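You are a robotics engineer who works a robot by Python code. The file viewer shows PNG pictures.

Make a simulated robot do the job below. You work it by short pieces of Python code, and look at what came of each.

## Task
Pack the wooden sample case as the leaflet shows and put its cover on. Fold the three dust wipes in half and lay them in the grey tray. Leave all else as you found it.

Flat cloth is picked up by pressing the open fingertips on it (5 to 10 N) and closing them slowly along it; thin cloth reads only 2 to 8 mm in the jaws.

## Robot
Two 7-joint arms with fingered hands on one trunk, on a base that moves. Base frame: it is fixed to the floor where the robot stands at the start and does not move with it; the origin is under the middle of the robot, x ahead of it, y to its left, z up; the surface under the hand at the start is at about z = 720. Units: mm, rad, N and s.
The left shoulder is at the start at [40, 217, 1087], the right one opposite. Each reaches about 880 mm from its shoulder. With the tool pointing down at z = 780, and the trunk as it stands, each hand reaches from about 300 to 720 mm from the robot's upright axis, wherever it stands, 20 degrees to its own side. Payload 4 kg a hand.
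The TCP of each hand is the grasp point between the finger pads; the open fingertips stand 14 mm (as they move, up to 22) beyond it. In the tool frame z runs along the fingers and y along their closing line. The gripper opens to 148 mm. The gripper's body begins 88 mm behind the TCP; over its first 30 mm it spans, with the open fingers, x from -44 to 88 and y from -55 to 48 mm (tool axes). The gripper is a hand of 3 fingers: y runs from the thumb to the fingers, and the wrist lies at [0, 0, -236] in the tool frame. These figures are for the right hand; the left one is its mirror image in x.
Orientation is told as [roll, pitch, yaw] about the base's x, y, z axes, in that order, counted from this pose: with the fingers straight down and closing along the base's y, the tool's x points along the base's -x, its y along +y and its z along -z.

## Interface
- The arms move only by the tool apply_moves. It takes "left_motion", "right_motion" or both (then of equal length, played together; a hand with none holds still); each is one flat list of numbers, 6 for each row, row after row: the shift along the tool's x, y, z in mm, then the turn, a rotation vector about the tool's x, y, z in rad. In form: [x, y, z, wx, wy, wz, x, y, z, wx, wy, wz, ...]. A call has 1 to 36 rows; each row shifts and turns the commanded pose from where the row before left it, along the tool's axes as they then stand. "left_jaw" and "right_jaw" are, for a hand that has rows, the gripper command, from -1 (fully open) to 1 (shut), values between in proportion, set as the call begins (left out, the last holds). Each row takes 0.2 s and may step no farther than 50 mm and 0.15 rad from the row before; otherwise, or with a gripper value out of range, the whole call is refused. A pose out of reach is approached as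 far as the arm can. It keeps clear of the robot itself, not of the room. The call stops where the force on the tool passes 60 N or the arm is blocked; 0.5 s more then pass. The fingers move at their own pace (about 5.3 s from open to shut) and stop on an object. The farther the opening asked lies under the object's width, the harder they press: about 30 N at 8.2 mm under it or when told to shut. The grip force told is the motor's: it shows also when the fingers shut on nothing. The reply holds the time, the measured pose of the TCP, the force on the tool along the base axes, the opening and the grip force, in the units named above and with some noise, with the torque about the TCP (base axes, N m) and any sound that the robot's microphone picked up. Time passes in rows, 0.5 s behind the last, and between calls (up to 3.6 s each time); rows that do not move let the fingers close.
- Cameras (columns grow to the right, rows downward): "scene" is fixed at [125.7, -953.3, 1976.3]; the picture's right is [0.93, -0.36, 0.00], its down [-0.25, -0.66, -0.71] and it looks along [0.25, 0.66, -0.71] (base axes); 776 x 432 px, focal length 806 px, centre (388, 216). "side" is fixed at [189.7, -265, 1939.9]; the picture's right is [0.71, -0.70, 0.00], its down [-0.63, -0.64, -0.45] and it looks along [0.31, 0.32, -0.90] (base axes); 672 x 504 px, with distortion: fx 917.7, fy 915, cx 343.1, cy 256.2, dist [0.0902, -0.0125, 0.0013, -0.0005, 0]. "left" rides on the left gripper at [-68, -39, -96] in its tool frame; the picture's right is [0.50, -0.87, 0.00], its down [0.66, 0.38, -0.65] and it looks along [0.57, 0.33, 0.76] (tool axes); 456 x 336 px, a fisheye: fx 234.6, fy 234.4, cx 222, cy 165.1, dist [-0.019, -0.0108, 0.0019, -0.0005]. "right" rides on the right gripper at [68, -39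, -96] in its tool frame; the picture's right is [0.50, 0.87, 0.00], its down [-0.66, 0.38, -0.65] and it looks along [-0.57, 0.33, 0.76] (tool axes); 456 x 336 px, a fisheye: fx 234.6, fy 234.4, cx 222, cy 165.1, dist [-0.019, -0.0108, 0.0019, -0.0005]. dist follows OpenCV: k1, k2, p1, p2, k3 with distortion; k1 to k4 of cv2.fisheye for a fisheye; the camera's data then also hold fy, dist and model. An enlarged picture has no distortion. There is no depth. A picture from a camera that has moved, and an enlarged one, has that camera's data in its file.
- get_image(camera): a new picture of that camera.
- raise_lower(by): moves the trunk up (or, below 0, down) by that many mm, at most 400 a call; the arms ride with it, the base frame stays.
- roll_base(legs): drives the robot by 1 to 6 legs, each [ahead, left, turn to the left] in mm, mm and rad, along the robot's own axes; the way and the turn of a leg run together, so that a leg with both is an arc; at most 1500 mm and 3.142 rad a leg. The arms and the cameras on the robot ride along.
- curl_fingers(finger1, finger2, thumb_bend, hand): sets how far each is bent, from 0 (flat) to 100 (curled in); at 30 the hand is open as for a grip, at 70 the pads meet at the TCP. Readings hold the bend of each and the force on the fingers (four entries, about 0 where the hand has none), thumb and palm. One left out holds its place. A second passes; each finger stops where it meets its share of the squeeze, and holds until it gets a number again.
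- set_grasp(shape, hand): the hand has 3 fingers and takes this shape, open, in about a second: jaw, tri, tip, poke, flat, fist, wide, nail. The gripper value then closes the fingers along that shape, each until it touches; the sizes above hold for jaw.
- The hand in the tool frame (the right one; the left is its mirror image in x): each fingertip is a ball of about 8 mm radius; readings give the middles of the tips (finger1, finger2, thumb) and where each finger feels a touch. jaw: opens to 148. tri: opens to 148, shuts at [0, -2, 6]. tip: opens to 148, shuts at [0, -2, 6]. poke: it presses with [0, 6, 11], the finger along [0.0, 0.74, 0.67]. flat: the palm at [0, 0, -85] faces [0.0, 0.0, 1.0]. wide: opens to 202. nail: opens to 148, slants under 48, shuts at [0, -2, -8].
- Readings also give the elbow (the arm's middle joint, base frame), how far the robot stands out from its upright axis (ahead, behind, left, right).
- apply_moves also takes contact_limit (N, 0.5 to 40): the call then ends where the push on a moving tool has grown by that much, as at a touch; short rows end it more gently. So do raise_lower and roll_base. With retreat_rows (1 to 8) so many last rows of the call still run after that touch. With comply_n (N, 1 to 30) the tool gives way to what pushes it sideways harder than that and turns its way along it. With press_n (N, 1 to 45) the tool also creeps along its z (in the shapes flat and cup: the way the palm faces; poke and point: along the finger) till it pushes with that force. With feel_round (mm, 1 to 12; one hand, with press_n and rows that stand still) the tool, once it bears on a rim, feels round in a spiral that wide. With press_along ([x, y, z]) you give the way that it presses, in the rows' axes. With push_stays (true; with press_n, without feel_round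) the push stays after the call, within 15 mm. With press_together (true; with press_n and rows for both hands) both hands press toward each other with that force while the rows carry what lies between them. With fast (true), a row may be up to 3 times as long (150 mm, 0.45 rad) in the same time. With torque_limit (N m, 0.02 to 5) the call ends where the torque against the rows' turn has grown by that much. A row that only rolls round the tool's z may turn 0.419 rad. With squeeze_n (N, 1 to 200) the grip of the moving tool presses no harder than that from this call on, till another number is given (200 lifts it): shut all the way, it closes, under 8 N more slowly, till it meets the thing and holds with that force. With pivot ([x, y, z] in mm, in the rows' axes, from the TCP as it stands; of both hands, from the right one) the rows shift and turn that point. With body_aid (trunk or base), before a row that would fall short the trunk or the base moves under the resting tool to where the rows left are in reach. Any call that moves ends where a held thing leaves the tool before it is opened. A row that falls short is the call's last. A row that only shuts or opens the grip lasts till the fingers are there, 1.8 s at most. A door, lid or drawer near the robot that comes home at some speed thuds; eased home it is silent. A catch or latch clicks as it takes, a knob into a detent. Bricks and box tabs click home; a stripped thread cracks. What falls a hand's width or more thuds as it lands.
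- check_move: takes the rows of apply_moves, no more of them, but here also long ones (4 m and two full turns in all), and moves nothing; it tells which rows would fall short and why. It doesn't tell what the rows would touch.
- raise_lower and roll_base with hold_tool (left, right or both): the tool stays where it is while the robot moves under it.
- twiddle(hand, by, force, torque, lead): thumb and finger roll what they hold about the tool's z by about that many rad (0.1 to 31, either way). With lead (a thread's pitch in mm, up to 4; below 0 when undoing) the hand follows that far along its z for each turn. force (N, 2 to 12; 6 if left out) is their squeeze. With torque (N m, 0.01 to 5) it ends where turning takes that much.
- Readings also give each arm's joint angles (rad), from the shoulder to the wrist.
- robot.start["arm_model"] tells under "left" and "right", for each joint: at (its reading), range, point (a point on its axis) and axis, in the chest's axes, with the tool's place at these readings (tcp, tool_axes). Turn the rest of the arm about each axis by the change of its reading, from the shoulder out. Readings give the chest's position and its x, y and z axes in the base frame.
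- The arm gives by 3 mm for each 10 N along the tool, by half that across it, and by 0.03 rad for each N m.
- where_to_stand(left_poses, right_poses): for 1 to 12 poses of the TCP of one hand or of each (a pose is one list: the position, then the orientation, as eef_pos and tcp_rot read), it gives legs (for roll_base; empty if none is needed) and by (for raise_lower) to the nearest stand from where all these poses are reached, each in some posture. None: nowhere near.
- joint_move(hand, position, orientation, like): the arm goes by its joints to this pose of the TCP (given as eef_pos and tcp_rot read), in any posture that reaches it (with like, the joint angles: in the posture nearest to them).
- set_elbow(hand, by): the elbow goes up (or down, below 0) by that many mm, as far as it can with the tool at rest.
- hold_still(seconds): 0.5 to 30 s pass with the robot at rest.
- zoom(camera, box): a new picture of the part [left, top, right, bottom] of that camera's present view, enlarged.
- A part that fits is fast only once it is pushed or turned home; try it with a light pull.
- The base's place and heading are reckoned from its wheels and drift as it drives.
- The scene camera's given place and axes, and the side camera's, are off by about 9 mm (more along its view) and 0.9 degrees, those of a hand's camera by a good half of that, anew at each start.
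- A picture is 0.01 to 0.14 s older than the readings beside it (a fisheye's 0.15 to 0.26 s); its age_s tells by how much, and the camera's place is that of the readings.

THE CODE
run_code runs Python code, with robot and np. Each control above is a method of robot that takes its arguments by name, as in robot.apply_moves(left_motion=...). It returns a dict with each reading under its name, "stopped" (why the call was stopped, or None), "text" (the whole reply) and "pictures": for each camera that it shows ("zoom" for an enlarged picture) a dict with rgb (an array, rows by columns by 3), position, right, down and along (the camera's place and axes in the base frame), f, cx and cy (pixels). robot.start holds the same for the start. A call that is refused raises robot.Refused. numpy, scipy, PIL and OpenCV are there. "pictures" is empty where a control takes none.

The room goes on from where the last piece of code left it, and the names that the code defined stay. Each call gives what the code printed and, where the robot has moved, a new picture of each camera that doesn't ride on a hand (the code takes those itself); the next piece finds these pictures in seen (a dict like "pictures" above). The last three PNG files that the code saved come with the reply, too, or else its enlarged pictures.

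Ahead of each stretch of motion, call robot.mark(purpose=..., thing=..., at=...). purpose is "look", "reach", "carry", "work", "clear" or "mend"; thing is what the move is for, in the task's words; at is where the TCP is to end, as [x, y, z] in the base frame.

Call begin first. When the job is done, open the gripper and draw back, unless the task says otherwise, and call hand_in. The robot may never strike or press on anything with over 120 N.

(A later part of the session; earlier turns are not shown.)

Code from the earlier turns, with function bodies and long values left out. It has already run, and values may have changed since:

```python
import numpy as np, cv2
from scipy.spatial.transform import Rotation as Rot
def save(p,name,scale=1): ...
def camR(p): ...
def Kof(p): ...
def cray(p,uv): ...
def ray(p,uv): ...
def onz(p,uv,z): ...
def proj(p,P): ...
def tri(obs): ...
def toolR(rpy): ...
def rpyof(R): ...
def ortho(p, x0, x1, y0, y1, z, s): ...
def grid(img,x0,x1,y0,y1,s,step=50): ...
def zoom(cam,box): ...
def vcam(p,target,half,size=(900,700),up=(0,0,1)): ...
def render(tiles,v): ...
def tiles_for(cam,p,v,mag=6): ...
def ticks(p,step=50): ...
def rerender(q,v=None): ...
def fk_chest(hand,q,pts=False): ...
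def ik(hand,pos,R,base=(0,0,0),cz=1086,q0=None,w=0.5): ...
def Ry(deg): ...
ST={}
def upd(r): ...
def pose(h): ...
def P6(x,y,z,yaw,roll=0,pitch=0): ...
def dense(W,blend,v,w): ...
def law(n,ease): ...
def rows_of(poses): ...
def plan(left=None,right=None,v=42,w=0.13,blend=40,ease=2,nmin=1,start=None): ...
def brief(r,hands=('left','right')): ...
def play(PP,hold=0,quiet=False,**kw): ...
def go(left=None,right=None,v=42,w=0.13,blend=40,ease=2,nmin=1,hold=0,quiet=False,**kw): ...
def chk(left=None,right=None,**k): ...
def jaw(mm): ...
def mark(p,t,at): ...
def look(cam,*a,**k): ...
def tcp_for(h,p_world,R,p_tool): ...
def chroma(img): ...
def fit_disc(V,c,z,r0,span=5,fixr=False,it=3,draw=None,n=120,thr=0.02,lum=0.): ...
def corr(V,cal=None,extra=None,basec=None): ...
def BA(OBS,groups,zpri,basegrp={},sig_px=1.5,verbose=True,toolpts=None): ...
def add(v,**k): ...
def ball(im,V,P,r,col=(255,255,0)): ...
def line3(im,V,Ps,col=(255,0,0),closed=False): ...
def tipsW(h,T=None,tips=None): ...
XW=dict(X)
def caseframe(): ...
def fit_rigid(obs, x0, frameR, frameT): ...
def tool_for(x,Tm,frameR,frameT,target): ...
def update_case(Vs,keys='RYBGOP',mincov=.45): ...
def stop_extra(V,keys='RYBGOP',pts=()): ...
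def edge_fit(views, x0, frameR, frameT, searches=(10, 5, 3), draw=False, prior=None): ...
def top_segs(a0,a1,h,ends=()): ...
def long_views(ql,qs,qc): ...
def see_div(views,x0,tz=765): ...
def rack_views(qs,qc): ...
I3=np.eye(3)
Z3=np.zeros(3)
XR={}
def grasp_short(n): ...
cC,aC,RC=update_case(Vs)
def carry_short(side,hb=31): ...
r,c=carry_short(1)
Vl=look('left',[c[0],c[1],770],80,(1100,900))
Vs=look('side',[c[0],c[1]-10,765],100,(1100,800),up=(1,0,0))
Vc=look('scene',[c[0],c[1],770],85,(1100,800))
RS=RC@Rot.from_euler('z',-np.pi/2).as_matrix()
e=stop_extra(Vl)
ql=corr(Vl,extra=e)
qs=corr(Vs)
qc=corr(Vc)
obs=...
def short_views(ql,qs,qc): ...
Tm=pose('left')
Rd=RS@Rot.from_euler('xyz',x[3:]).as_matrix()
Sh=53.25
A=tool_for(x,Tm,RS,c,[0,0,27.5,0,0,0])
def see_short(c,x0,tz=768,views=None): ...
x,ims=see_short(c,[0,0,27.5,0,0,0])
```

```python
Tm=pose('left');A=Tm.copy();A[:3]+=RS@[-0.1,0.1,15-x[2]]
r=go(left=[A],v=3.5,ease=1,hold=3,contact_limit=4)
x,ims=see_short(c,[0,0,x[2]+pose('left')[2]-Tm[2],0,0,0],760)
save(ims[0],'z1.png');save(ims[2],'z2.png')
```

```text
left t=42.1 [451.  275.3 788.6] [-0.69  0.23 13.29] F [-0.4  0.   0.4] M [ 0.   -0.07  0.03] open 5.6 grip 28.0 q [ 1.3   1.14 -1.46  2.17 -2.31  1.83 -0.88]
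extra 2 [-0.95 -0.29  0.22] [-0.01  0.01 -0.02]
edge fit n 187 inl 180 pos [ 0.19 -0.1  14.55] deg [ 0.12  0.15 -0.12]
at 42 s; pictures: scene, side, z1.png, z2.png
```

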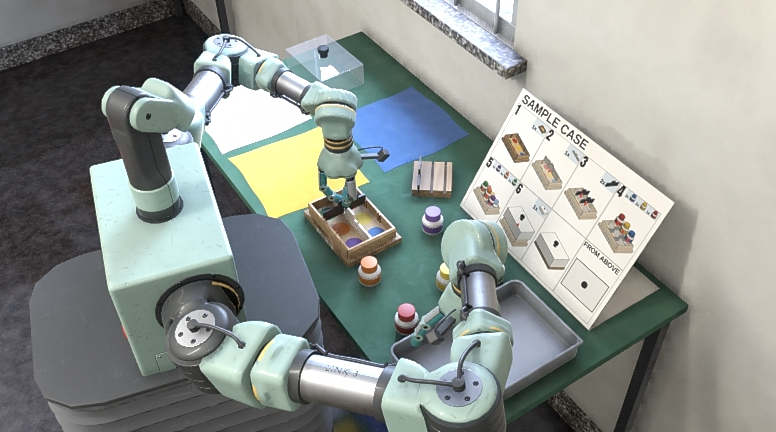

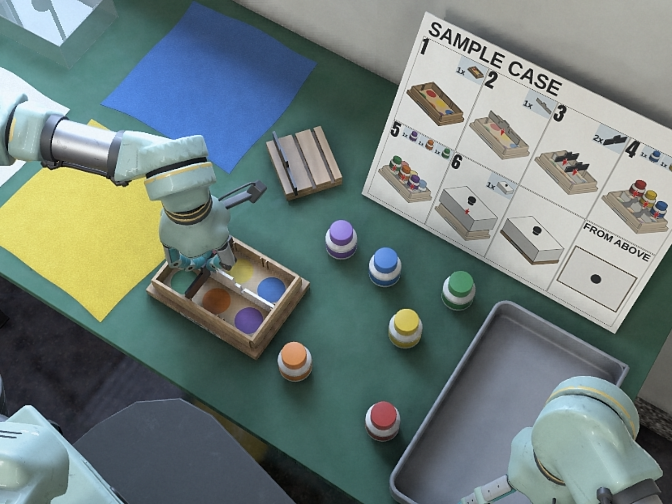

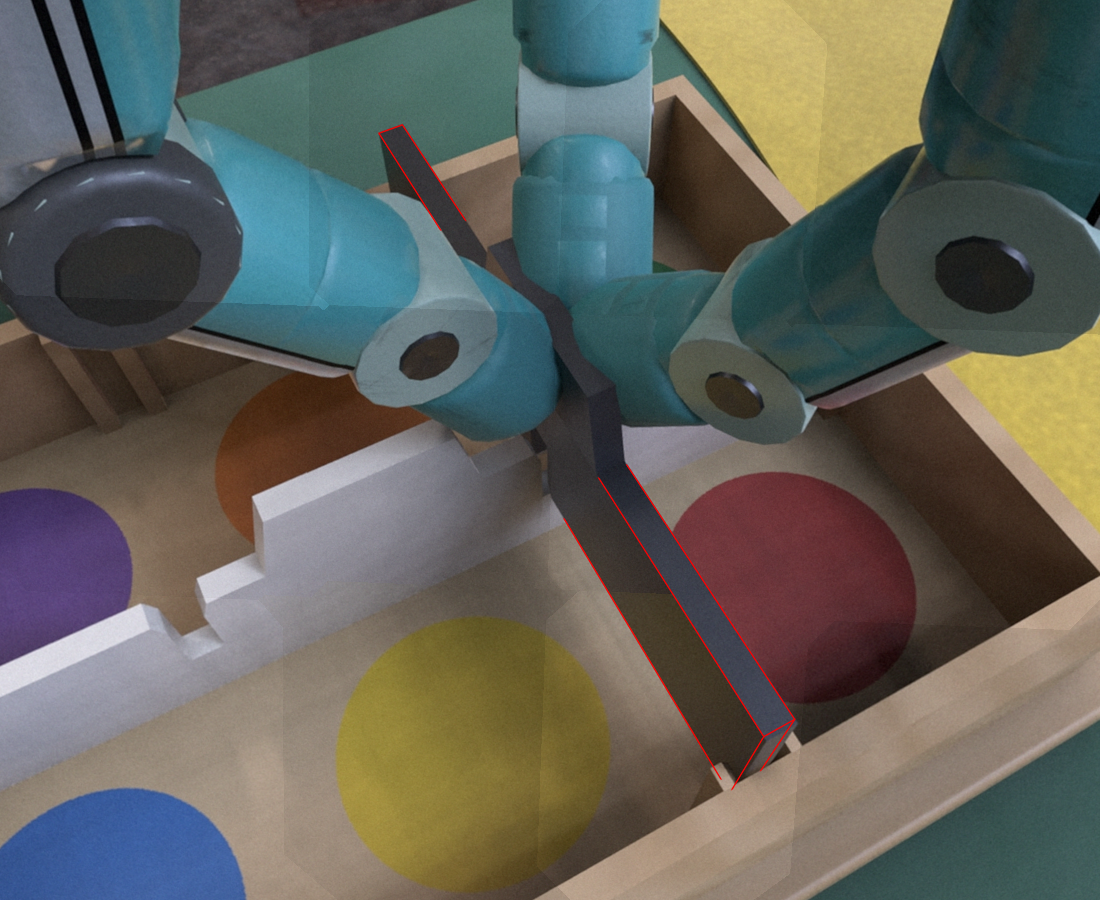

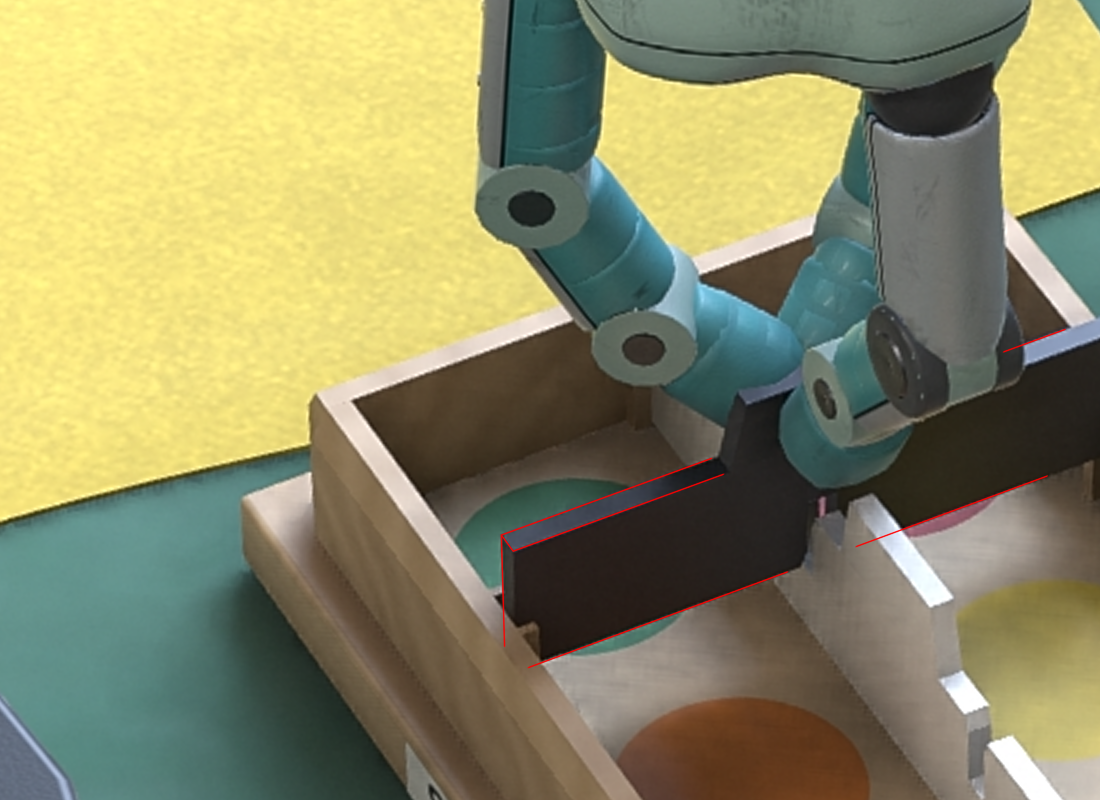

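```python
mark('clear','short divider',pose('left'))
r=upd(robot.apply_moves(left_motion=[0.]*6,left_jaw=jaw(15))); brief(r,('left',))
x,ims=see_short(c,[0,0,0,0,0,0],755)
save(ims[0],'z1.png');save(ims[2],'z2.png')
V_sr2=look('side',[660,328,750],80,(1000,800),up=(1,0,0));V_cr2=look('scene',[660,328,750],80,(1000,800))
XR['N'],ims=edge_fit(rack_views(corr(V_sr2),corr(V_cr2)),XR['N'],I3,Z3,draw=True,prior=[3,3,.2,.01,.05,.05]);save(ims[0],'z3.png',0.6)
```

```text
left t=43.5 [450.9 275.3 788.7] [-0.69  0.23 13.29] F [-0.2  0.   0.5] M [ 0.02 -0.03  0.05] open 13.9 grip 0.0 q [ 1.31  1.14 -1.46  2.17 -2.31  1.83 -0.88]
extra 2 [-1.08 -0.32  0.19] [-0.01  0.01 -0.01]
edge fit n 165 inl 159 pos [-0.16 -0.43 -0.1 ] deg [ 0.29  0.09 -0.15]
edge fit n 219 inl 210 pos [653.16 335.29 732.71] deg [  0.19  -0.23 -24.7 ]
at 44 s; pictures: scene, side, z1.png, z2.png, z3.png
```

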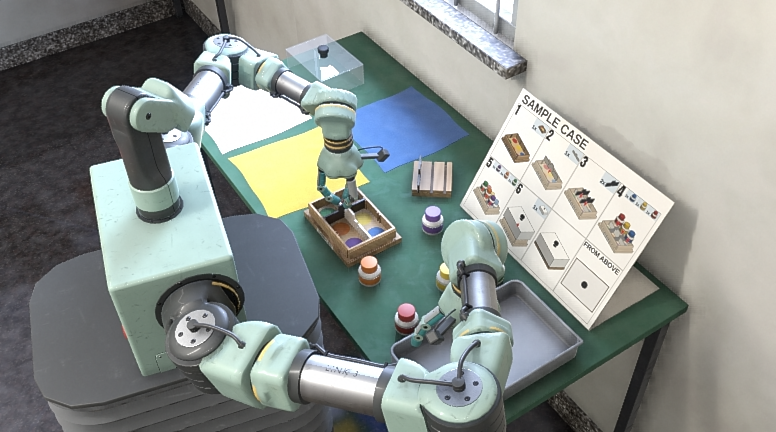

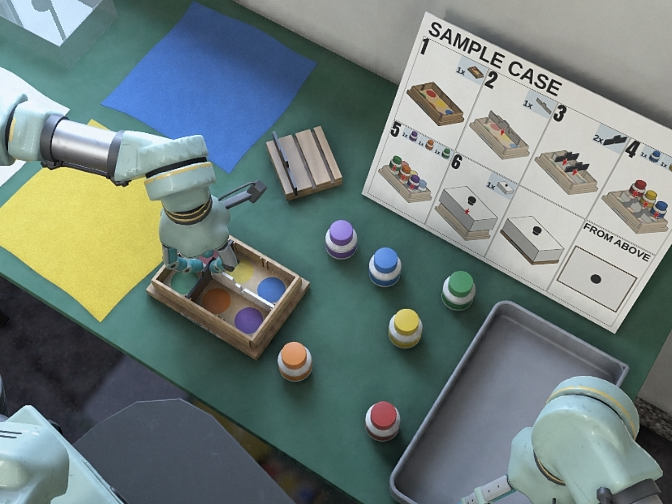

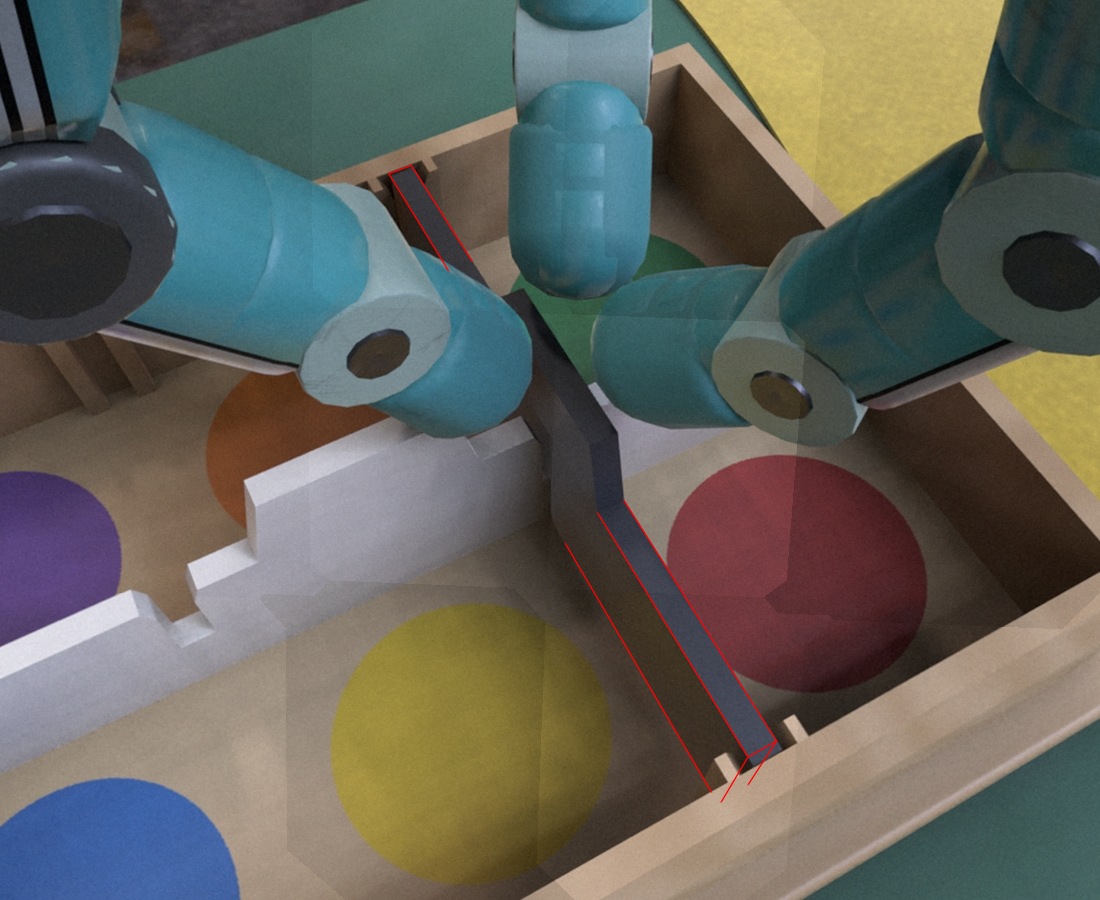

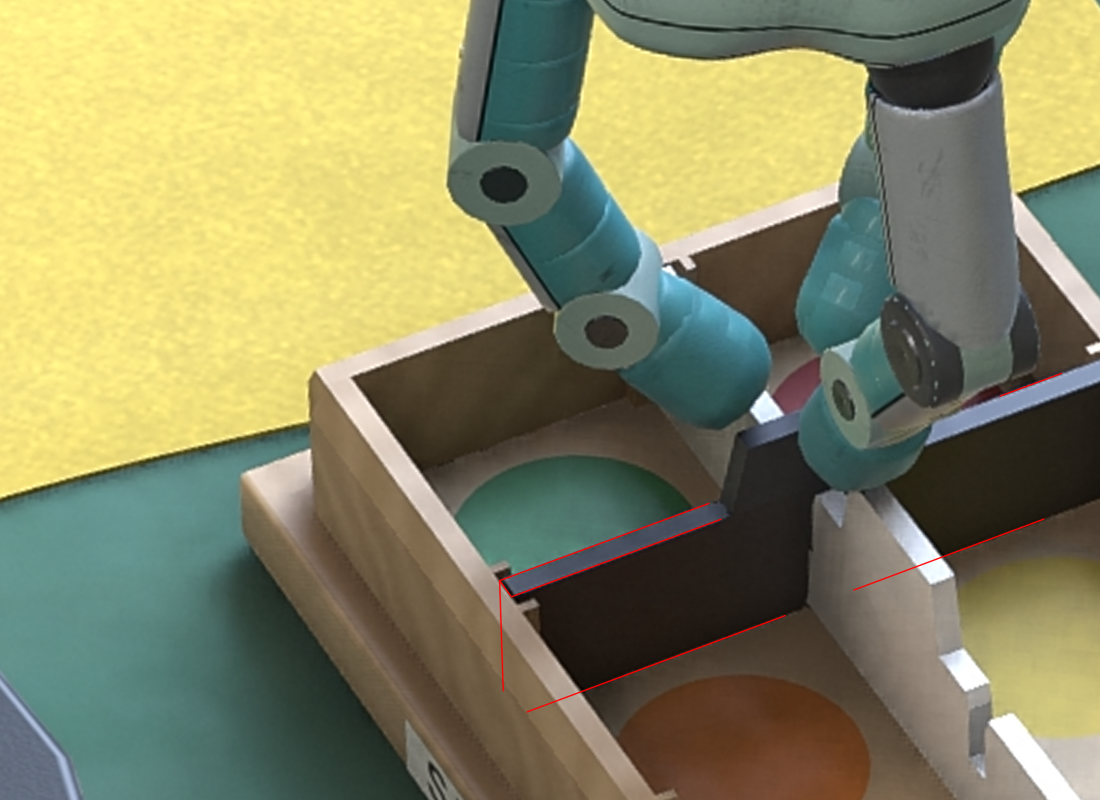

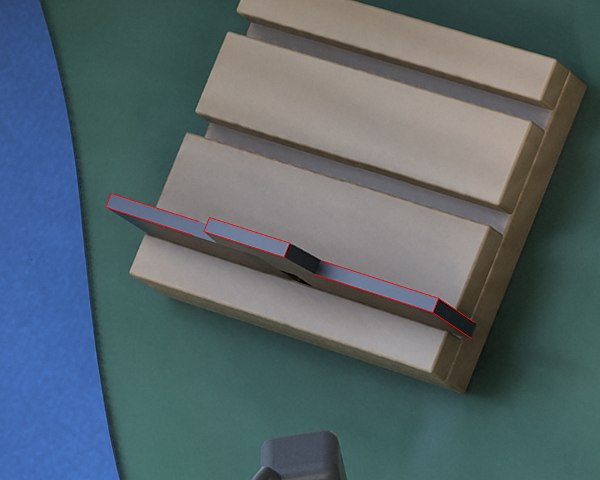

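```python
g,yaw=grasp_short('N');p=pose('left');print(g,yaw)
mark('reach','short divider',g)
r=go(left=[np.r_[p[:2],818,p[3:]],P6(g[0],g[1],815,yaw)],v=36,blend=22,ease=3)
r=go(left=[P6(*g,yaw)],v=11,ease=2,hold=1,left_jaw=jaw(26))
V=look('scene',[g[0],g[1],765],60,(1000,800));save(V,'z1.png',0.6)
V2=look('left',[g[0],g[1],765],55,(1000,800));save(V2,'z2.png',0.6)
Vs=look('side',[cC[0],cC[1],750],110,(1100,800),up=(1,0,0));cC,aC,RC=update_case(Vs);save(Vs,'z3.png')
```

```text
[650.44 336.54 771.7 ] 65.29770847478154
left t=46.2 [650.3 337.4 815.1] [-0.11  0.4  65.72] F [-0.4  0.2  0. ] M [-0.04 -0.06  0.02] open 14.8 grip 0.0 q [ 1.42  0.8  -1.4   1.22 -2.31  1.93 -0.64]
left t=47.7 [650.4 336.6 772.1] [ 0.   -0.11 65.2 ] F [-0.2 -0.1  0.4] M [ 0.01 -0.06  0.01] open 26.1 grip 0.0 q [ 1.34  0.78 -1.39  1.19 -2.32  1.84 -0.61]
case 6 [457.76 245.74 736.91] 12.88252018180129
at 48 s; pictures: scene, side, z1.png, z2.png, z3.png
```

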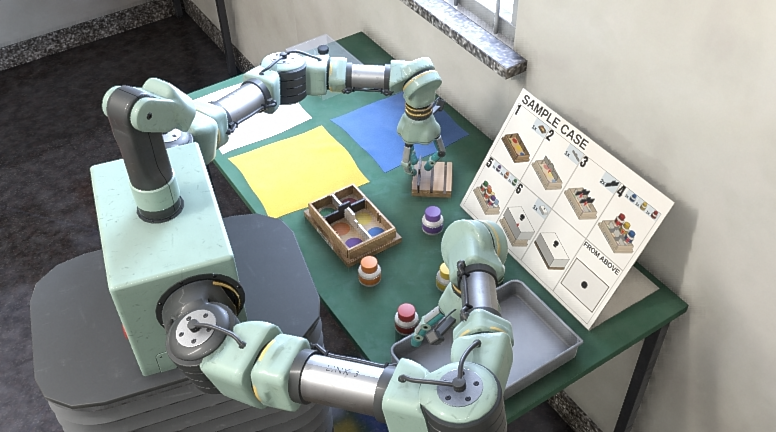

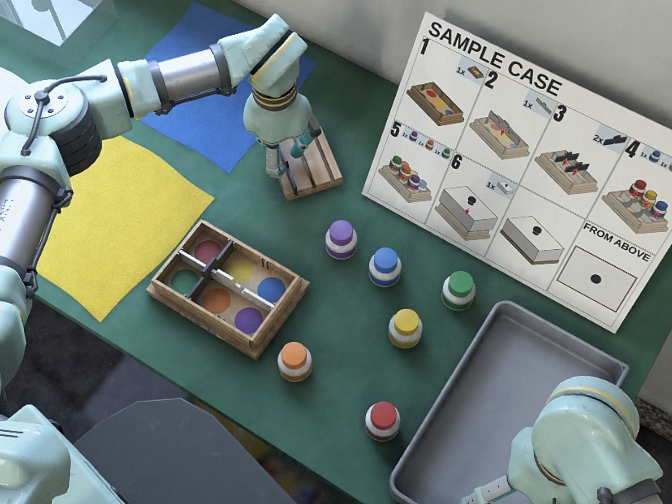

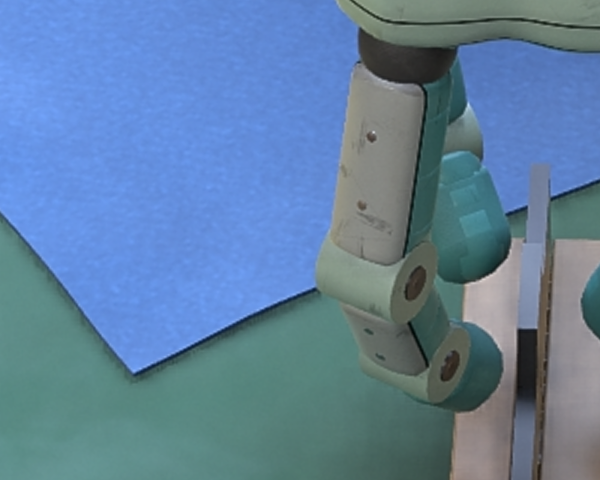

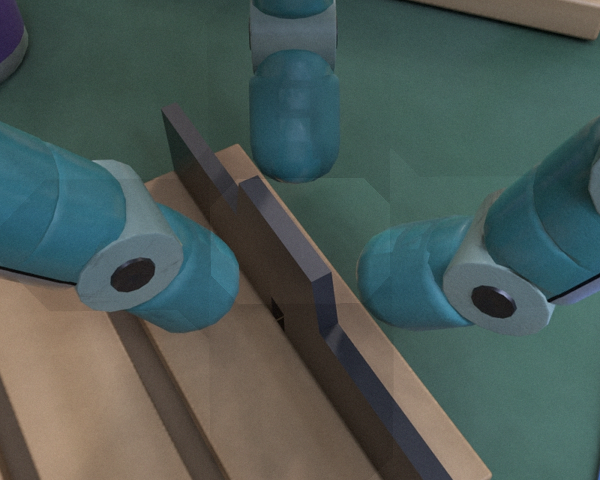

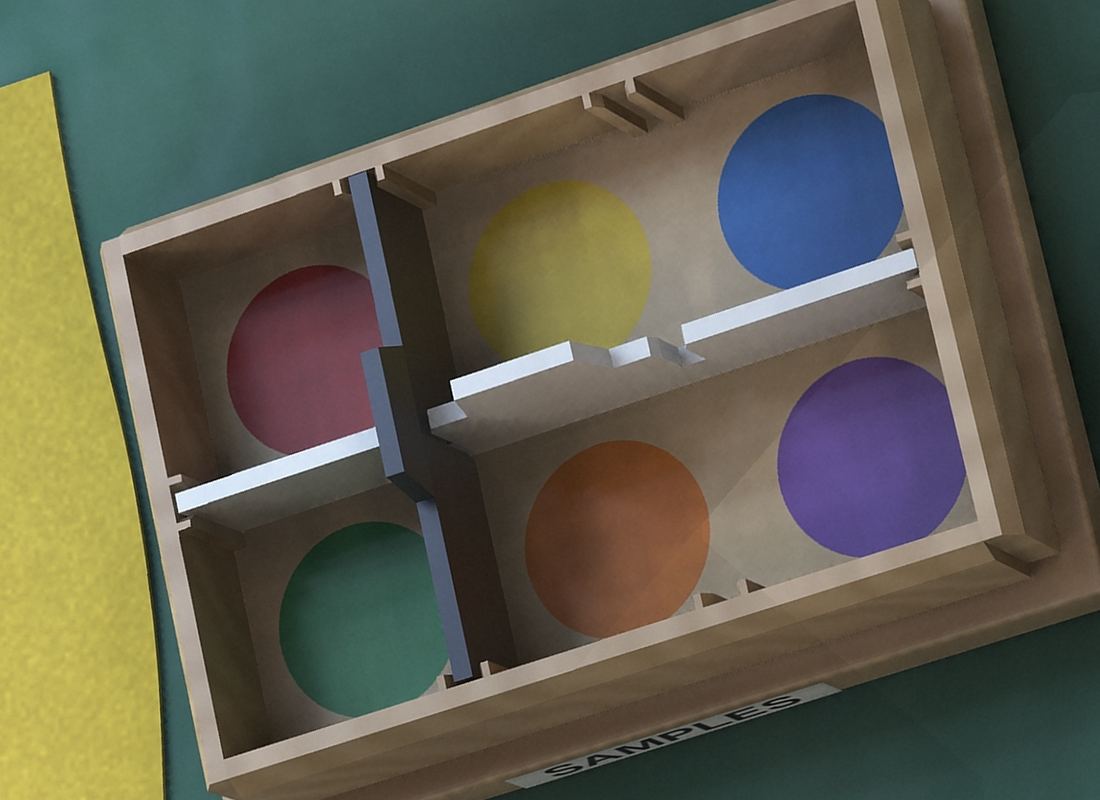

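```python
r=upd(robot.apply_moves(left_motion=[0.]*6,left_jaw=1,squeeze_n=28)); brief(r,('left',)); print(ST['left_fingertips'])
assert 2<ST['left_opening']<8
RS=RC@Rot.from_euler('z',-np.pi/2).as_matrix()
r,c=carry_short(-1)
x,ims=see_short(c,[-1,-.5,32,0,0.02,-.01])
save(ims[0],'z1.png');save(ims[1],'z2.png');save(ims[2],'z3.png')
```

```text
left t=49.6 [650.4 336.7 772. ] [ 0.   -0.11 65.2 ] F [-0.3  0.   0.2] M [ 0.   -0.08  0.03] open 3.8 grip 28.0 q [ 1.34  0.78 -1.39  1.19 -2.32  1.84 -0.61]
[[-4.3, 3.7, 5.6], [5.5, 4.0, 4.9], [-0.9, -9.9, 5.4]]
left t=52.9 [462.9 220.6 805.1] [ 0.23 -0.11 12.78] F [0.1 0.  0. ] M [-0.02  0.    0.02] open 3.8 grip 28.0 q [ 1.36  0.98 -1.46  2.18 -2.34  1.93 -0.78]
extra 3 [-0.72  0.14  0.25] [0.   0.02 0.  ]
edge fit n 199 inl 177 pos [ 0.35  0.   29.86] deg [0.69 0.5  0.52]
at 53 s; pictures: scene, side, z1.png, z2.png, z3.png
```

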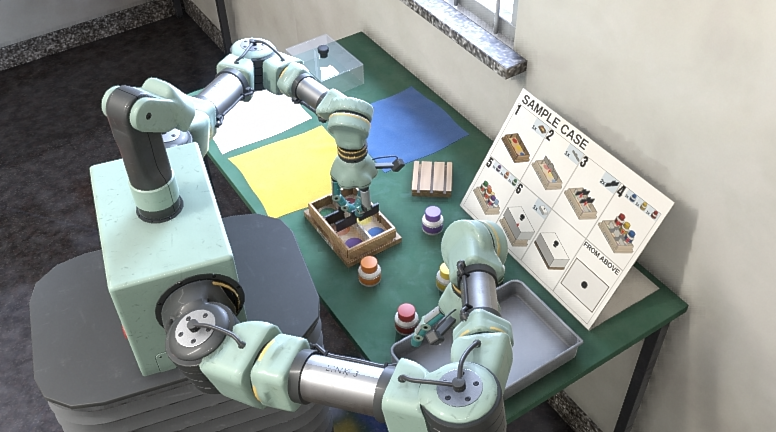

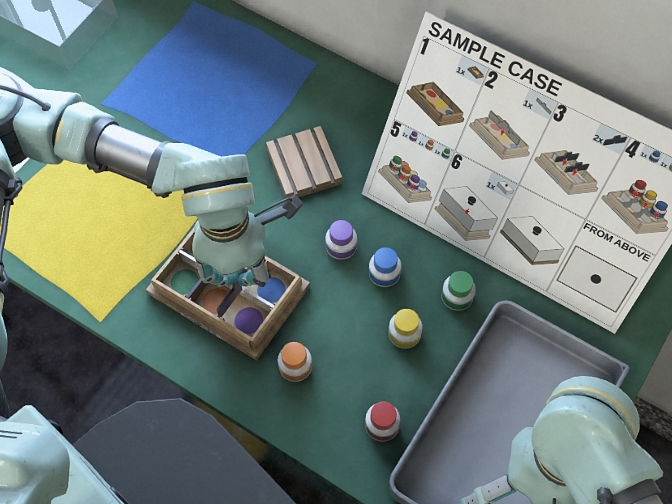

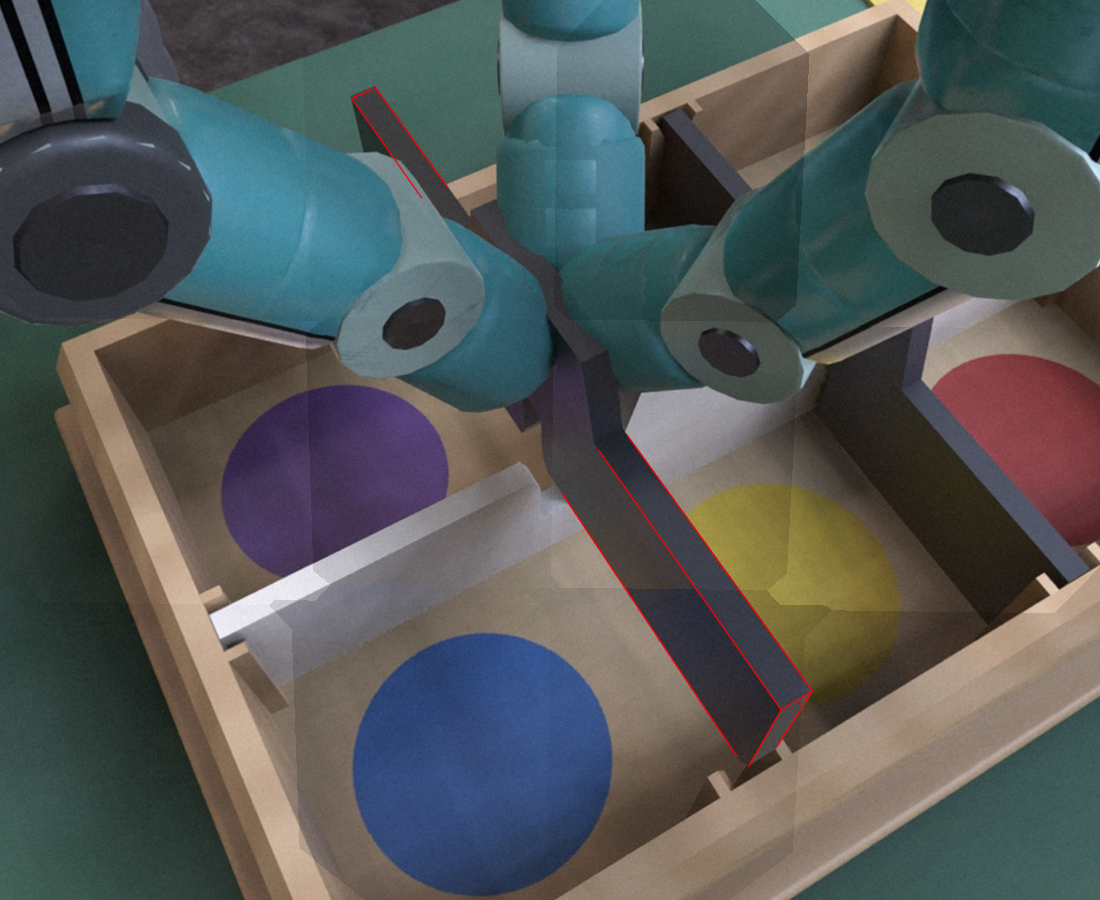

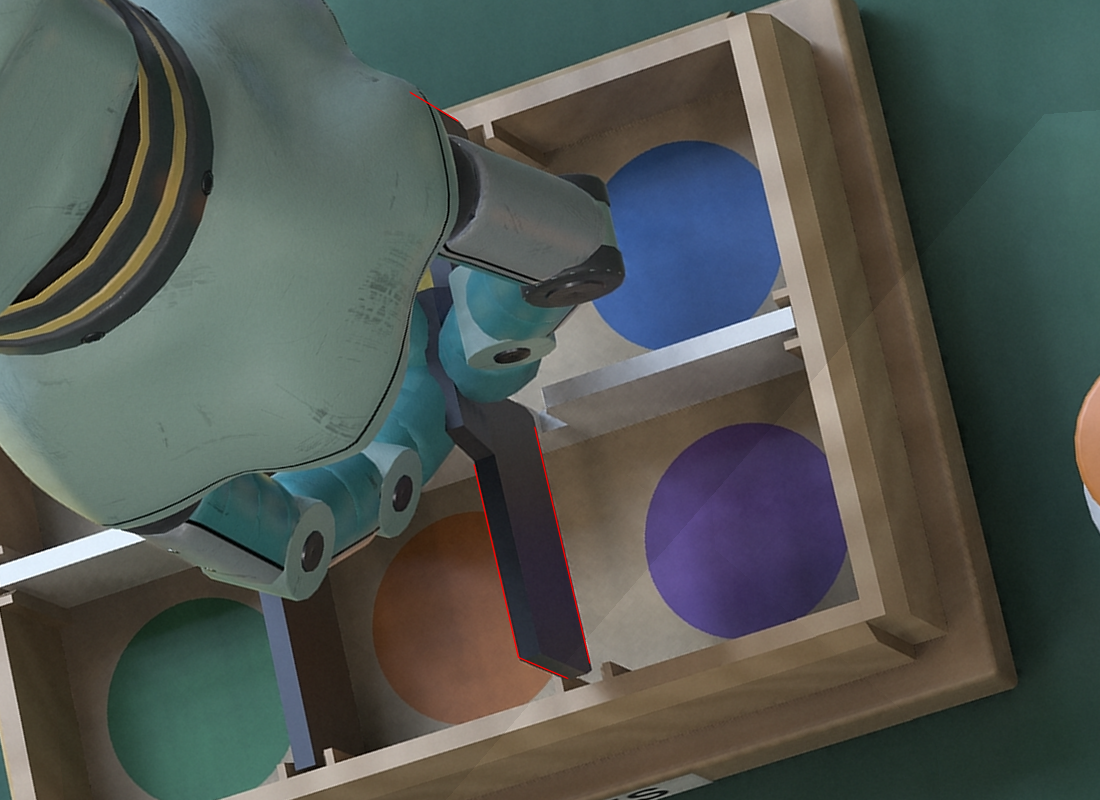

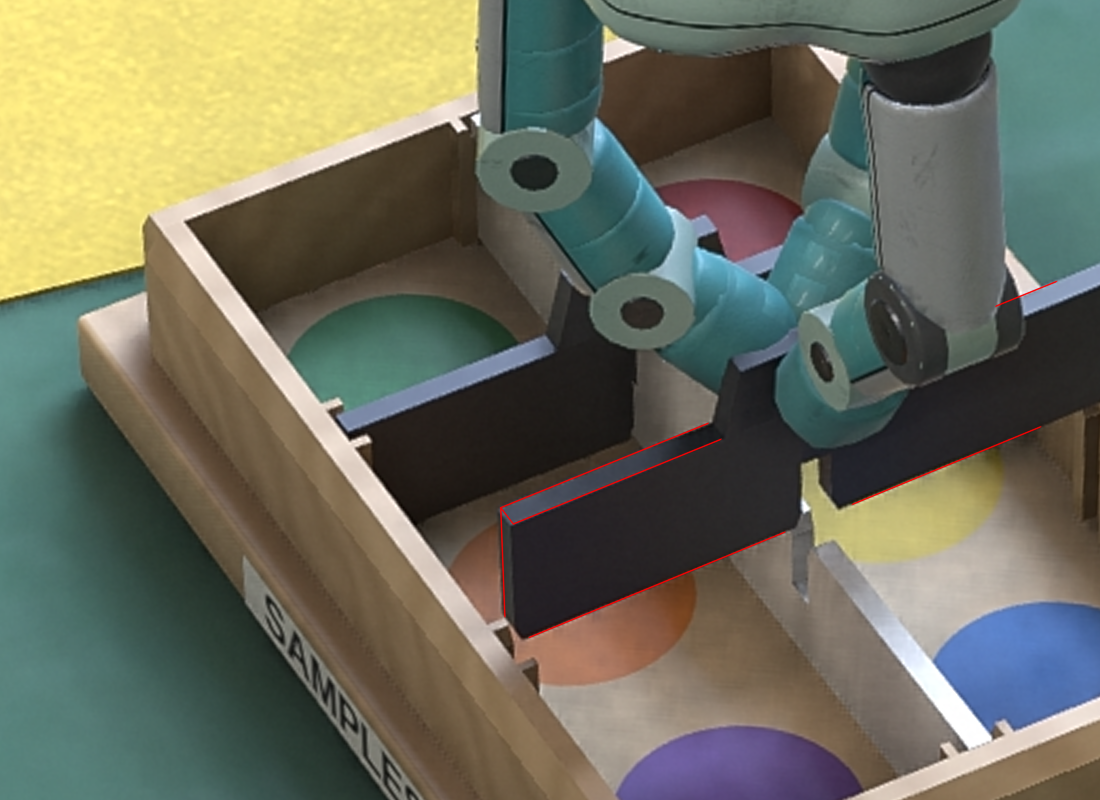

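```python
Tm=pose('left');A=tool_for(x,Tm,RS,c,[0.15,0,26.8,0,0,0])
r=go(left=[A],v=2.5,w=0.015,ease=1,hold=2)
x,ims=see_short(c,[0.1,0,26.8,0,0,0])
if abs(x[0])+53*abs(x[5])<0.9 and abs(x[1])<0.5 and abs(x[3])<0.01:
    Tm=pose('left');A=Tm.copy();A[:3]+=RS@[0.1-x[0],-x[1],14-x[2]]
    r=go(left=[A],v=3.5,ease=1,hold=2,contact_limit=4)
    x,ims=see_short(c,[0,0,x[2]+pose('left')[2]-Tm[2],0,0,0],760)
save(ims[0],'z1.png');save(ims[2],'z2.png')
```

```text
left t=53.8 [463.7 221.3 802.1] [-0.29  0.23 12.2 ] F [-0.3 -0.3  0.3] M [ 0.04 -0.06  0.03] open 3.8 grip 28.1 q [ 1.35  0.98 -1.46  2.17 -2.33  1.92 -0.79]
extra 3 [-1.17 -0.38  0.12] [-0.01  0.02  0.01]
edge fit n 203 inl 196 pos [ 0.51  0.21 27.21] deg [ 0.47  0.18 -0.11]
left t=55.4 [463.2 221.7 788.9] [-0.29  0.17 12.32] F [-0.4 -0.1  0.4] M [ 0.02 -0.08  0.02] open 3.8 grip 28.1 q [ 1.32  0.98 -1.47  2.17 -2.35  1.89 -0.78]
extra 3 [-1.05 -0.21  0.11] [0.01 0.01 0.02]
edge fit n 192 inl 176 pos [ 0.03  0.04 13.97] deg [ 0.59  0.14 -0.04]
at 55 s; pictures: scene, side, z1.png, z2.png
```

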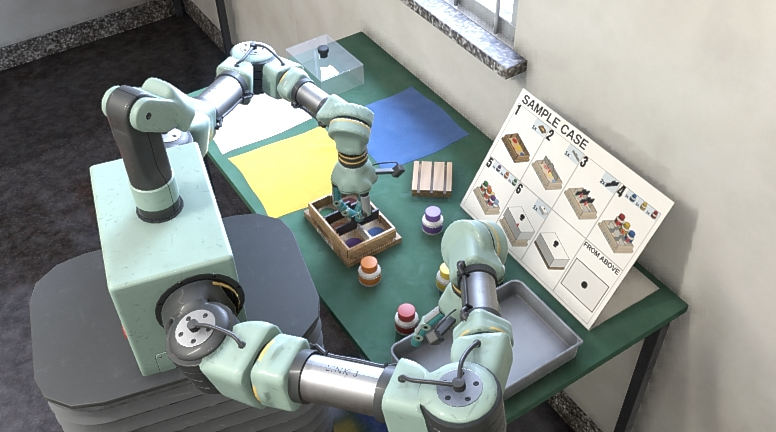

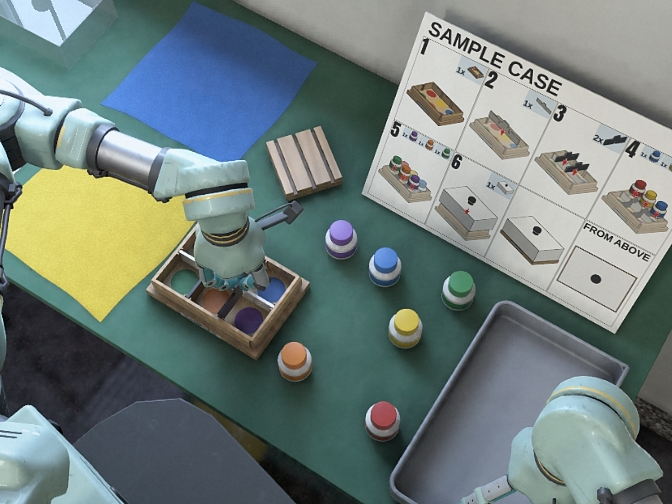

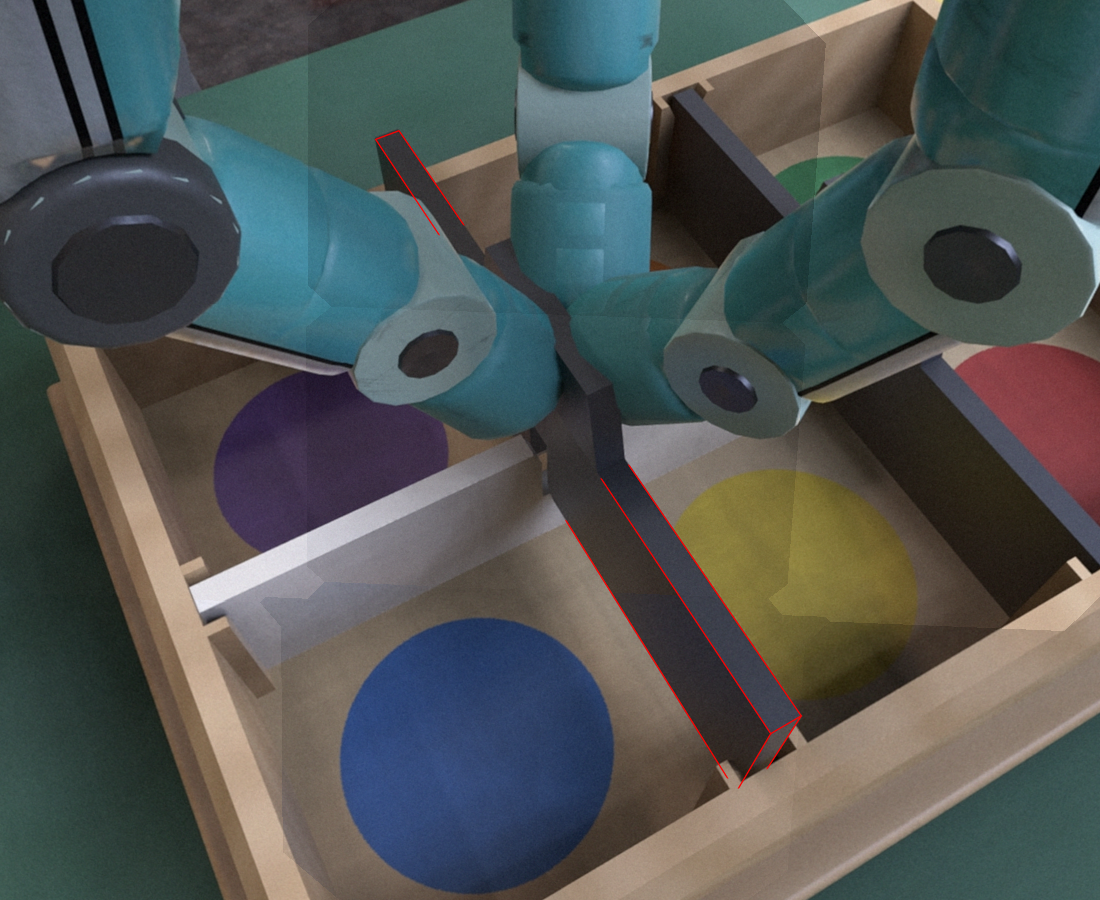

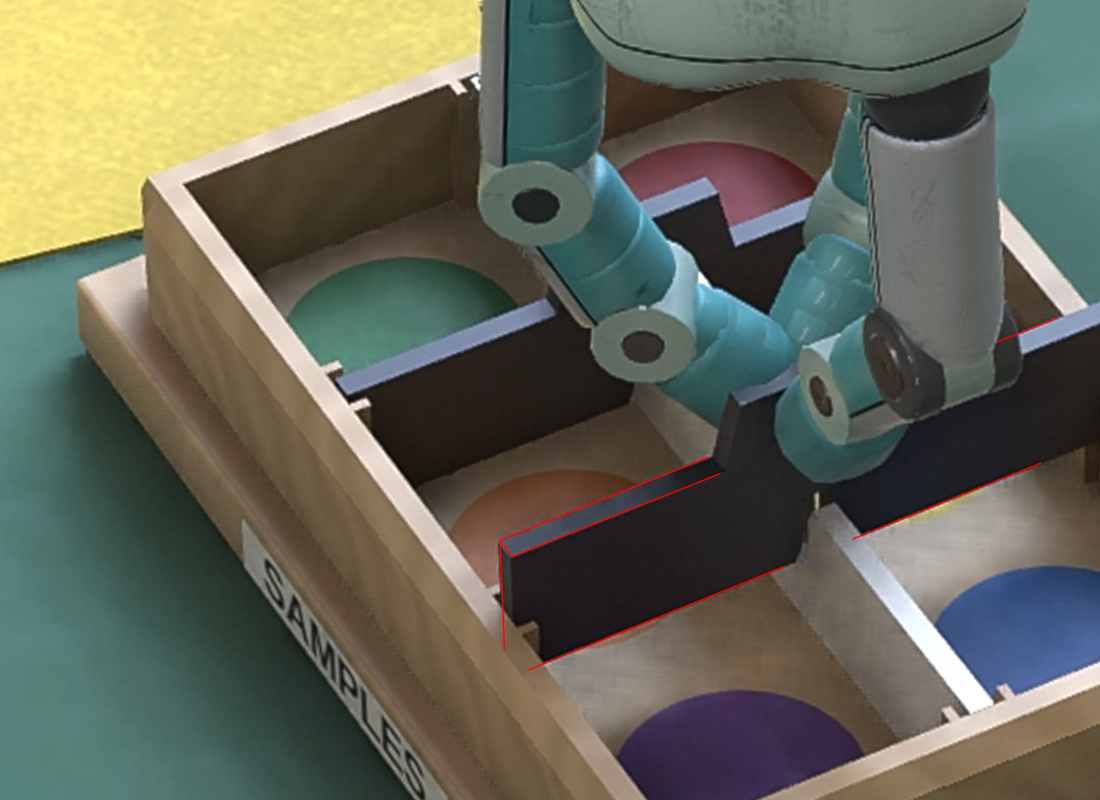

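```python
mark('clear','short divider',pose('left'))
r=upd(robot.apply_moves(left_motion=[0.]*6,left_jaw=jaw(15))); brief(r,('left',))
x,ims=see_short(c,[0,0,0,0,0,0],755)
save(ims[2],'z1.png',0.7)
def circ(c,r,z,n=60): th=np.linspace(0,2*np.pi,n);return np.c_[c[0]+r*np.cos(th),c[1]+r*np.sin(th),np.full(n,z)]
V_sj2=look('side',[560,50,750],185,(1500,1300),up=(1,0,0));q=corr(V_sj2);im=V_sj2['rgb'].copy();JAR={}
for k in 'RYBGOP':
    f=fit_disc(q,XW['j'+k],772.0,17.3,span=2.5,draw=im,lum=0.15,thr=0.01);print(k,XW['j'+k],f[1:]);JAR[k]=f[1]
    line3(im,q,circ(f[1],23,722));
save(im,'z2.png')
V=look('scene',XW['jO']-[0,0,25],45,(800,700));q=corr(V);im=V['rgb'].copy()
for rr,z in((17.3,772),(17.3,756),(23,748),(23,722)): line3(im,q,circ(JAR['O'],rr,z))
save(im,'z3.png')
```

```text
left t=56.8 [463.1 221.6 789. ] [-0.29  0.17 12.2 ] F [-0.3 -0.3  0.6] M [ 0.06 -0.06  0.02] open 13.9 grip 0.1 q [ 1.32  0.98 -1.47  2.17 -2.35  1.89 -0.78]
extra 2 [-1.02 -0.29  0.05] [-0.01  0.02  0.  ]
edge fit n 172 inl 165 pos [-0.47 -0.04 -0.04] deg [ 0.36  0.2  -0.16]
R [472.53 -48.81 772.54] (array([472.13, -48.71]), np.float64(16.93173450075407), 0.8333333333333334)
Y [589.08  20.91 772.49] (array([589.57,  21.36]), np.float64(16.755754287664196), 0.8)
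B [636.74 106.74 772.5 ] (array([637.18, 107.38]), np.float64(16.77838571127327), 0.925)
G [684.8    7.3  772.49] (array([685.32,   7.93]), np.float64(16.71842050425086), 0.8333333333333334)
O [445.83  93.08 772.52] (array([446.43,  94.26]), np.float64(16.68675542081628), 0.7583333333333333)
P [623.25 183.02 772.48] (array([623.7, 183.4]), np.float64(16.751017456678063), 0.9166666666666666)
at 57 s; pictures: scene, side, z1.png, z2.png, z3.png
```

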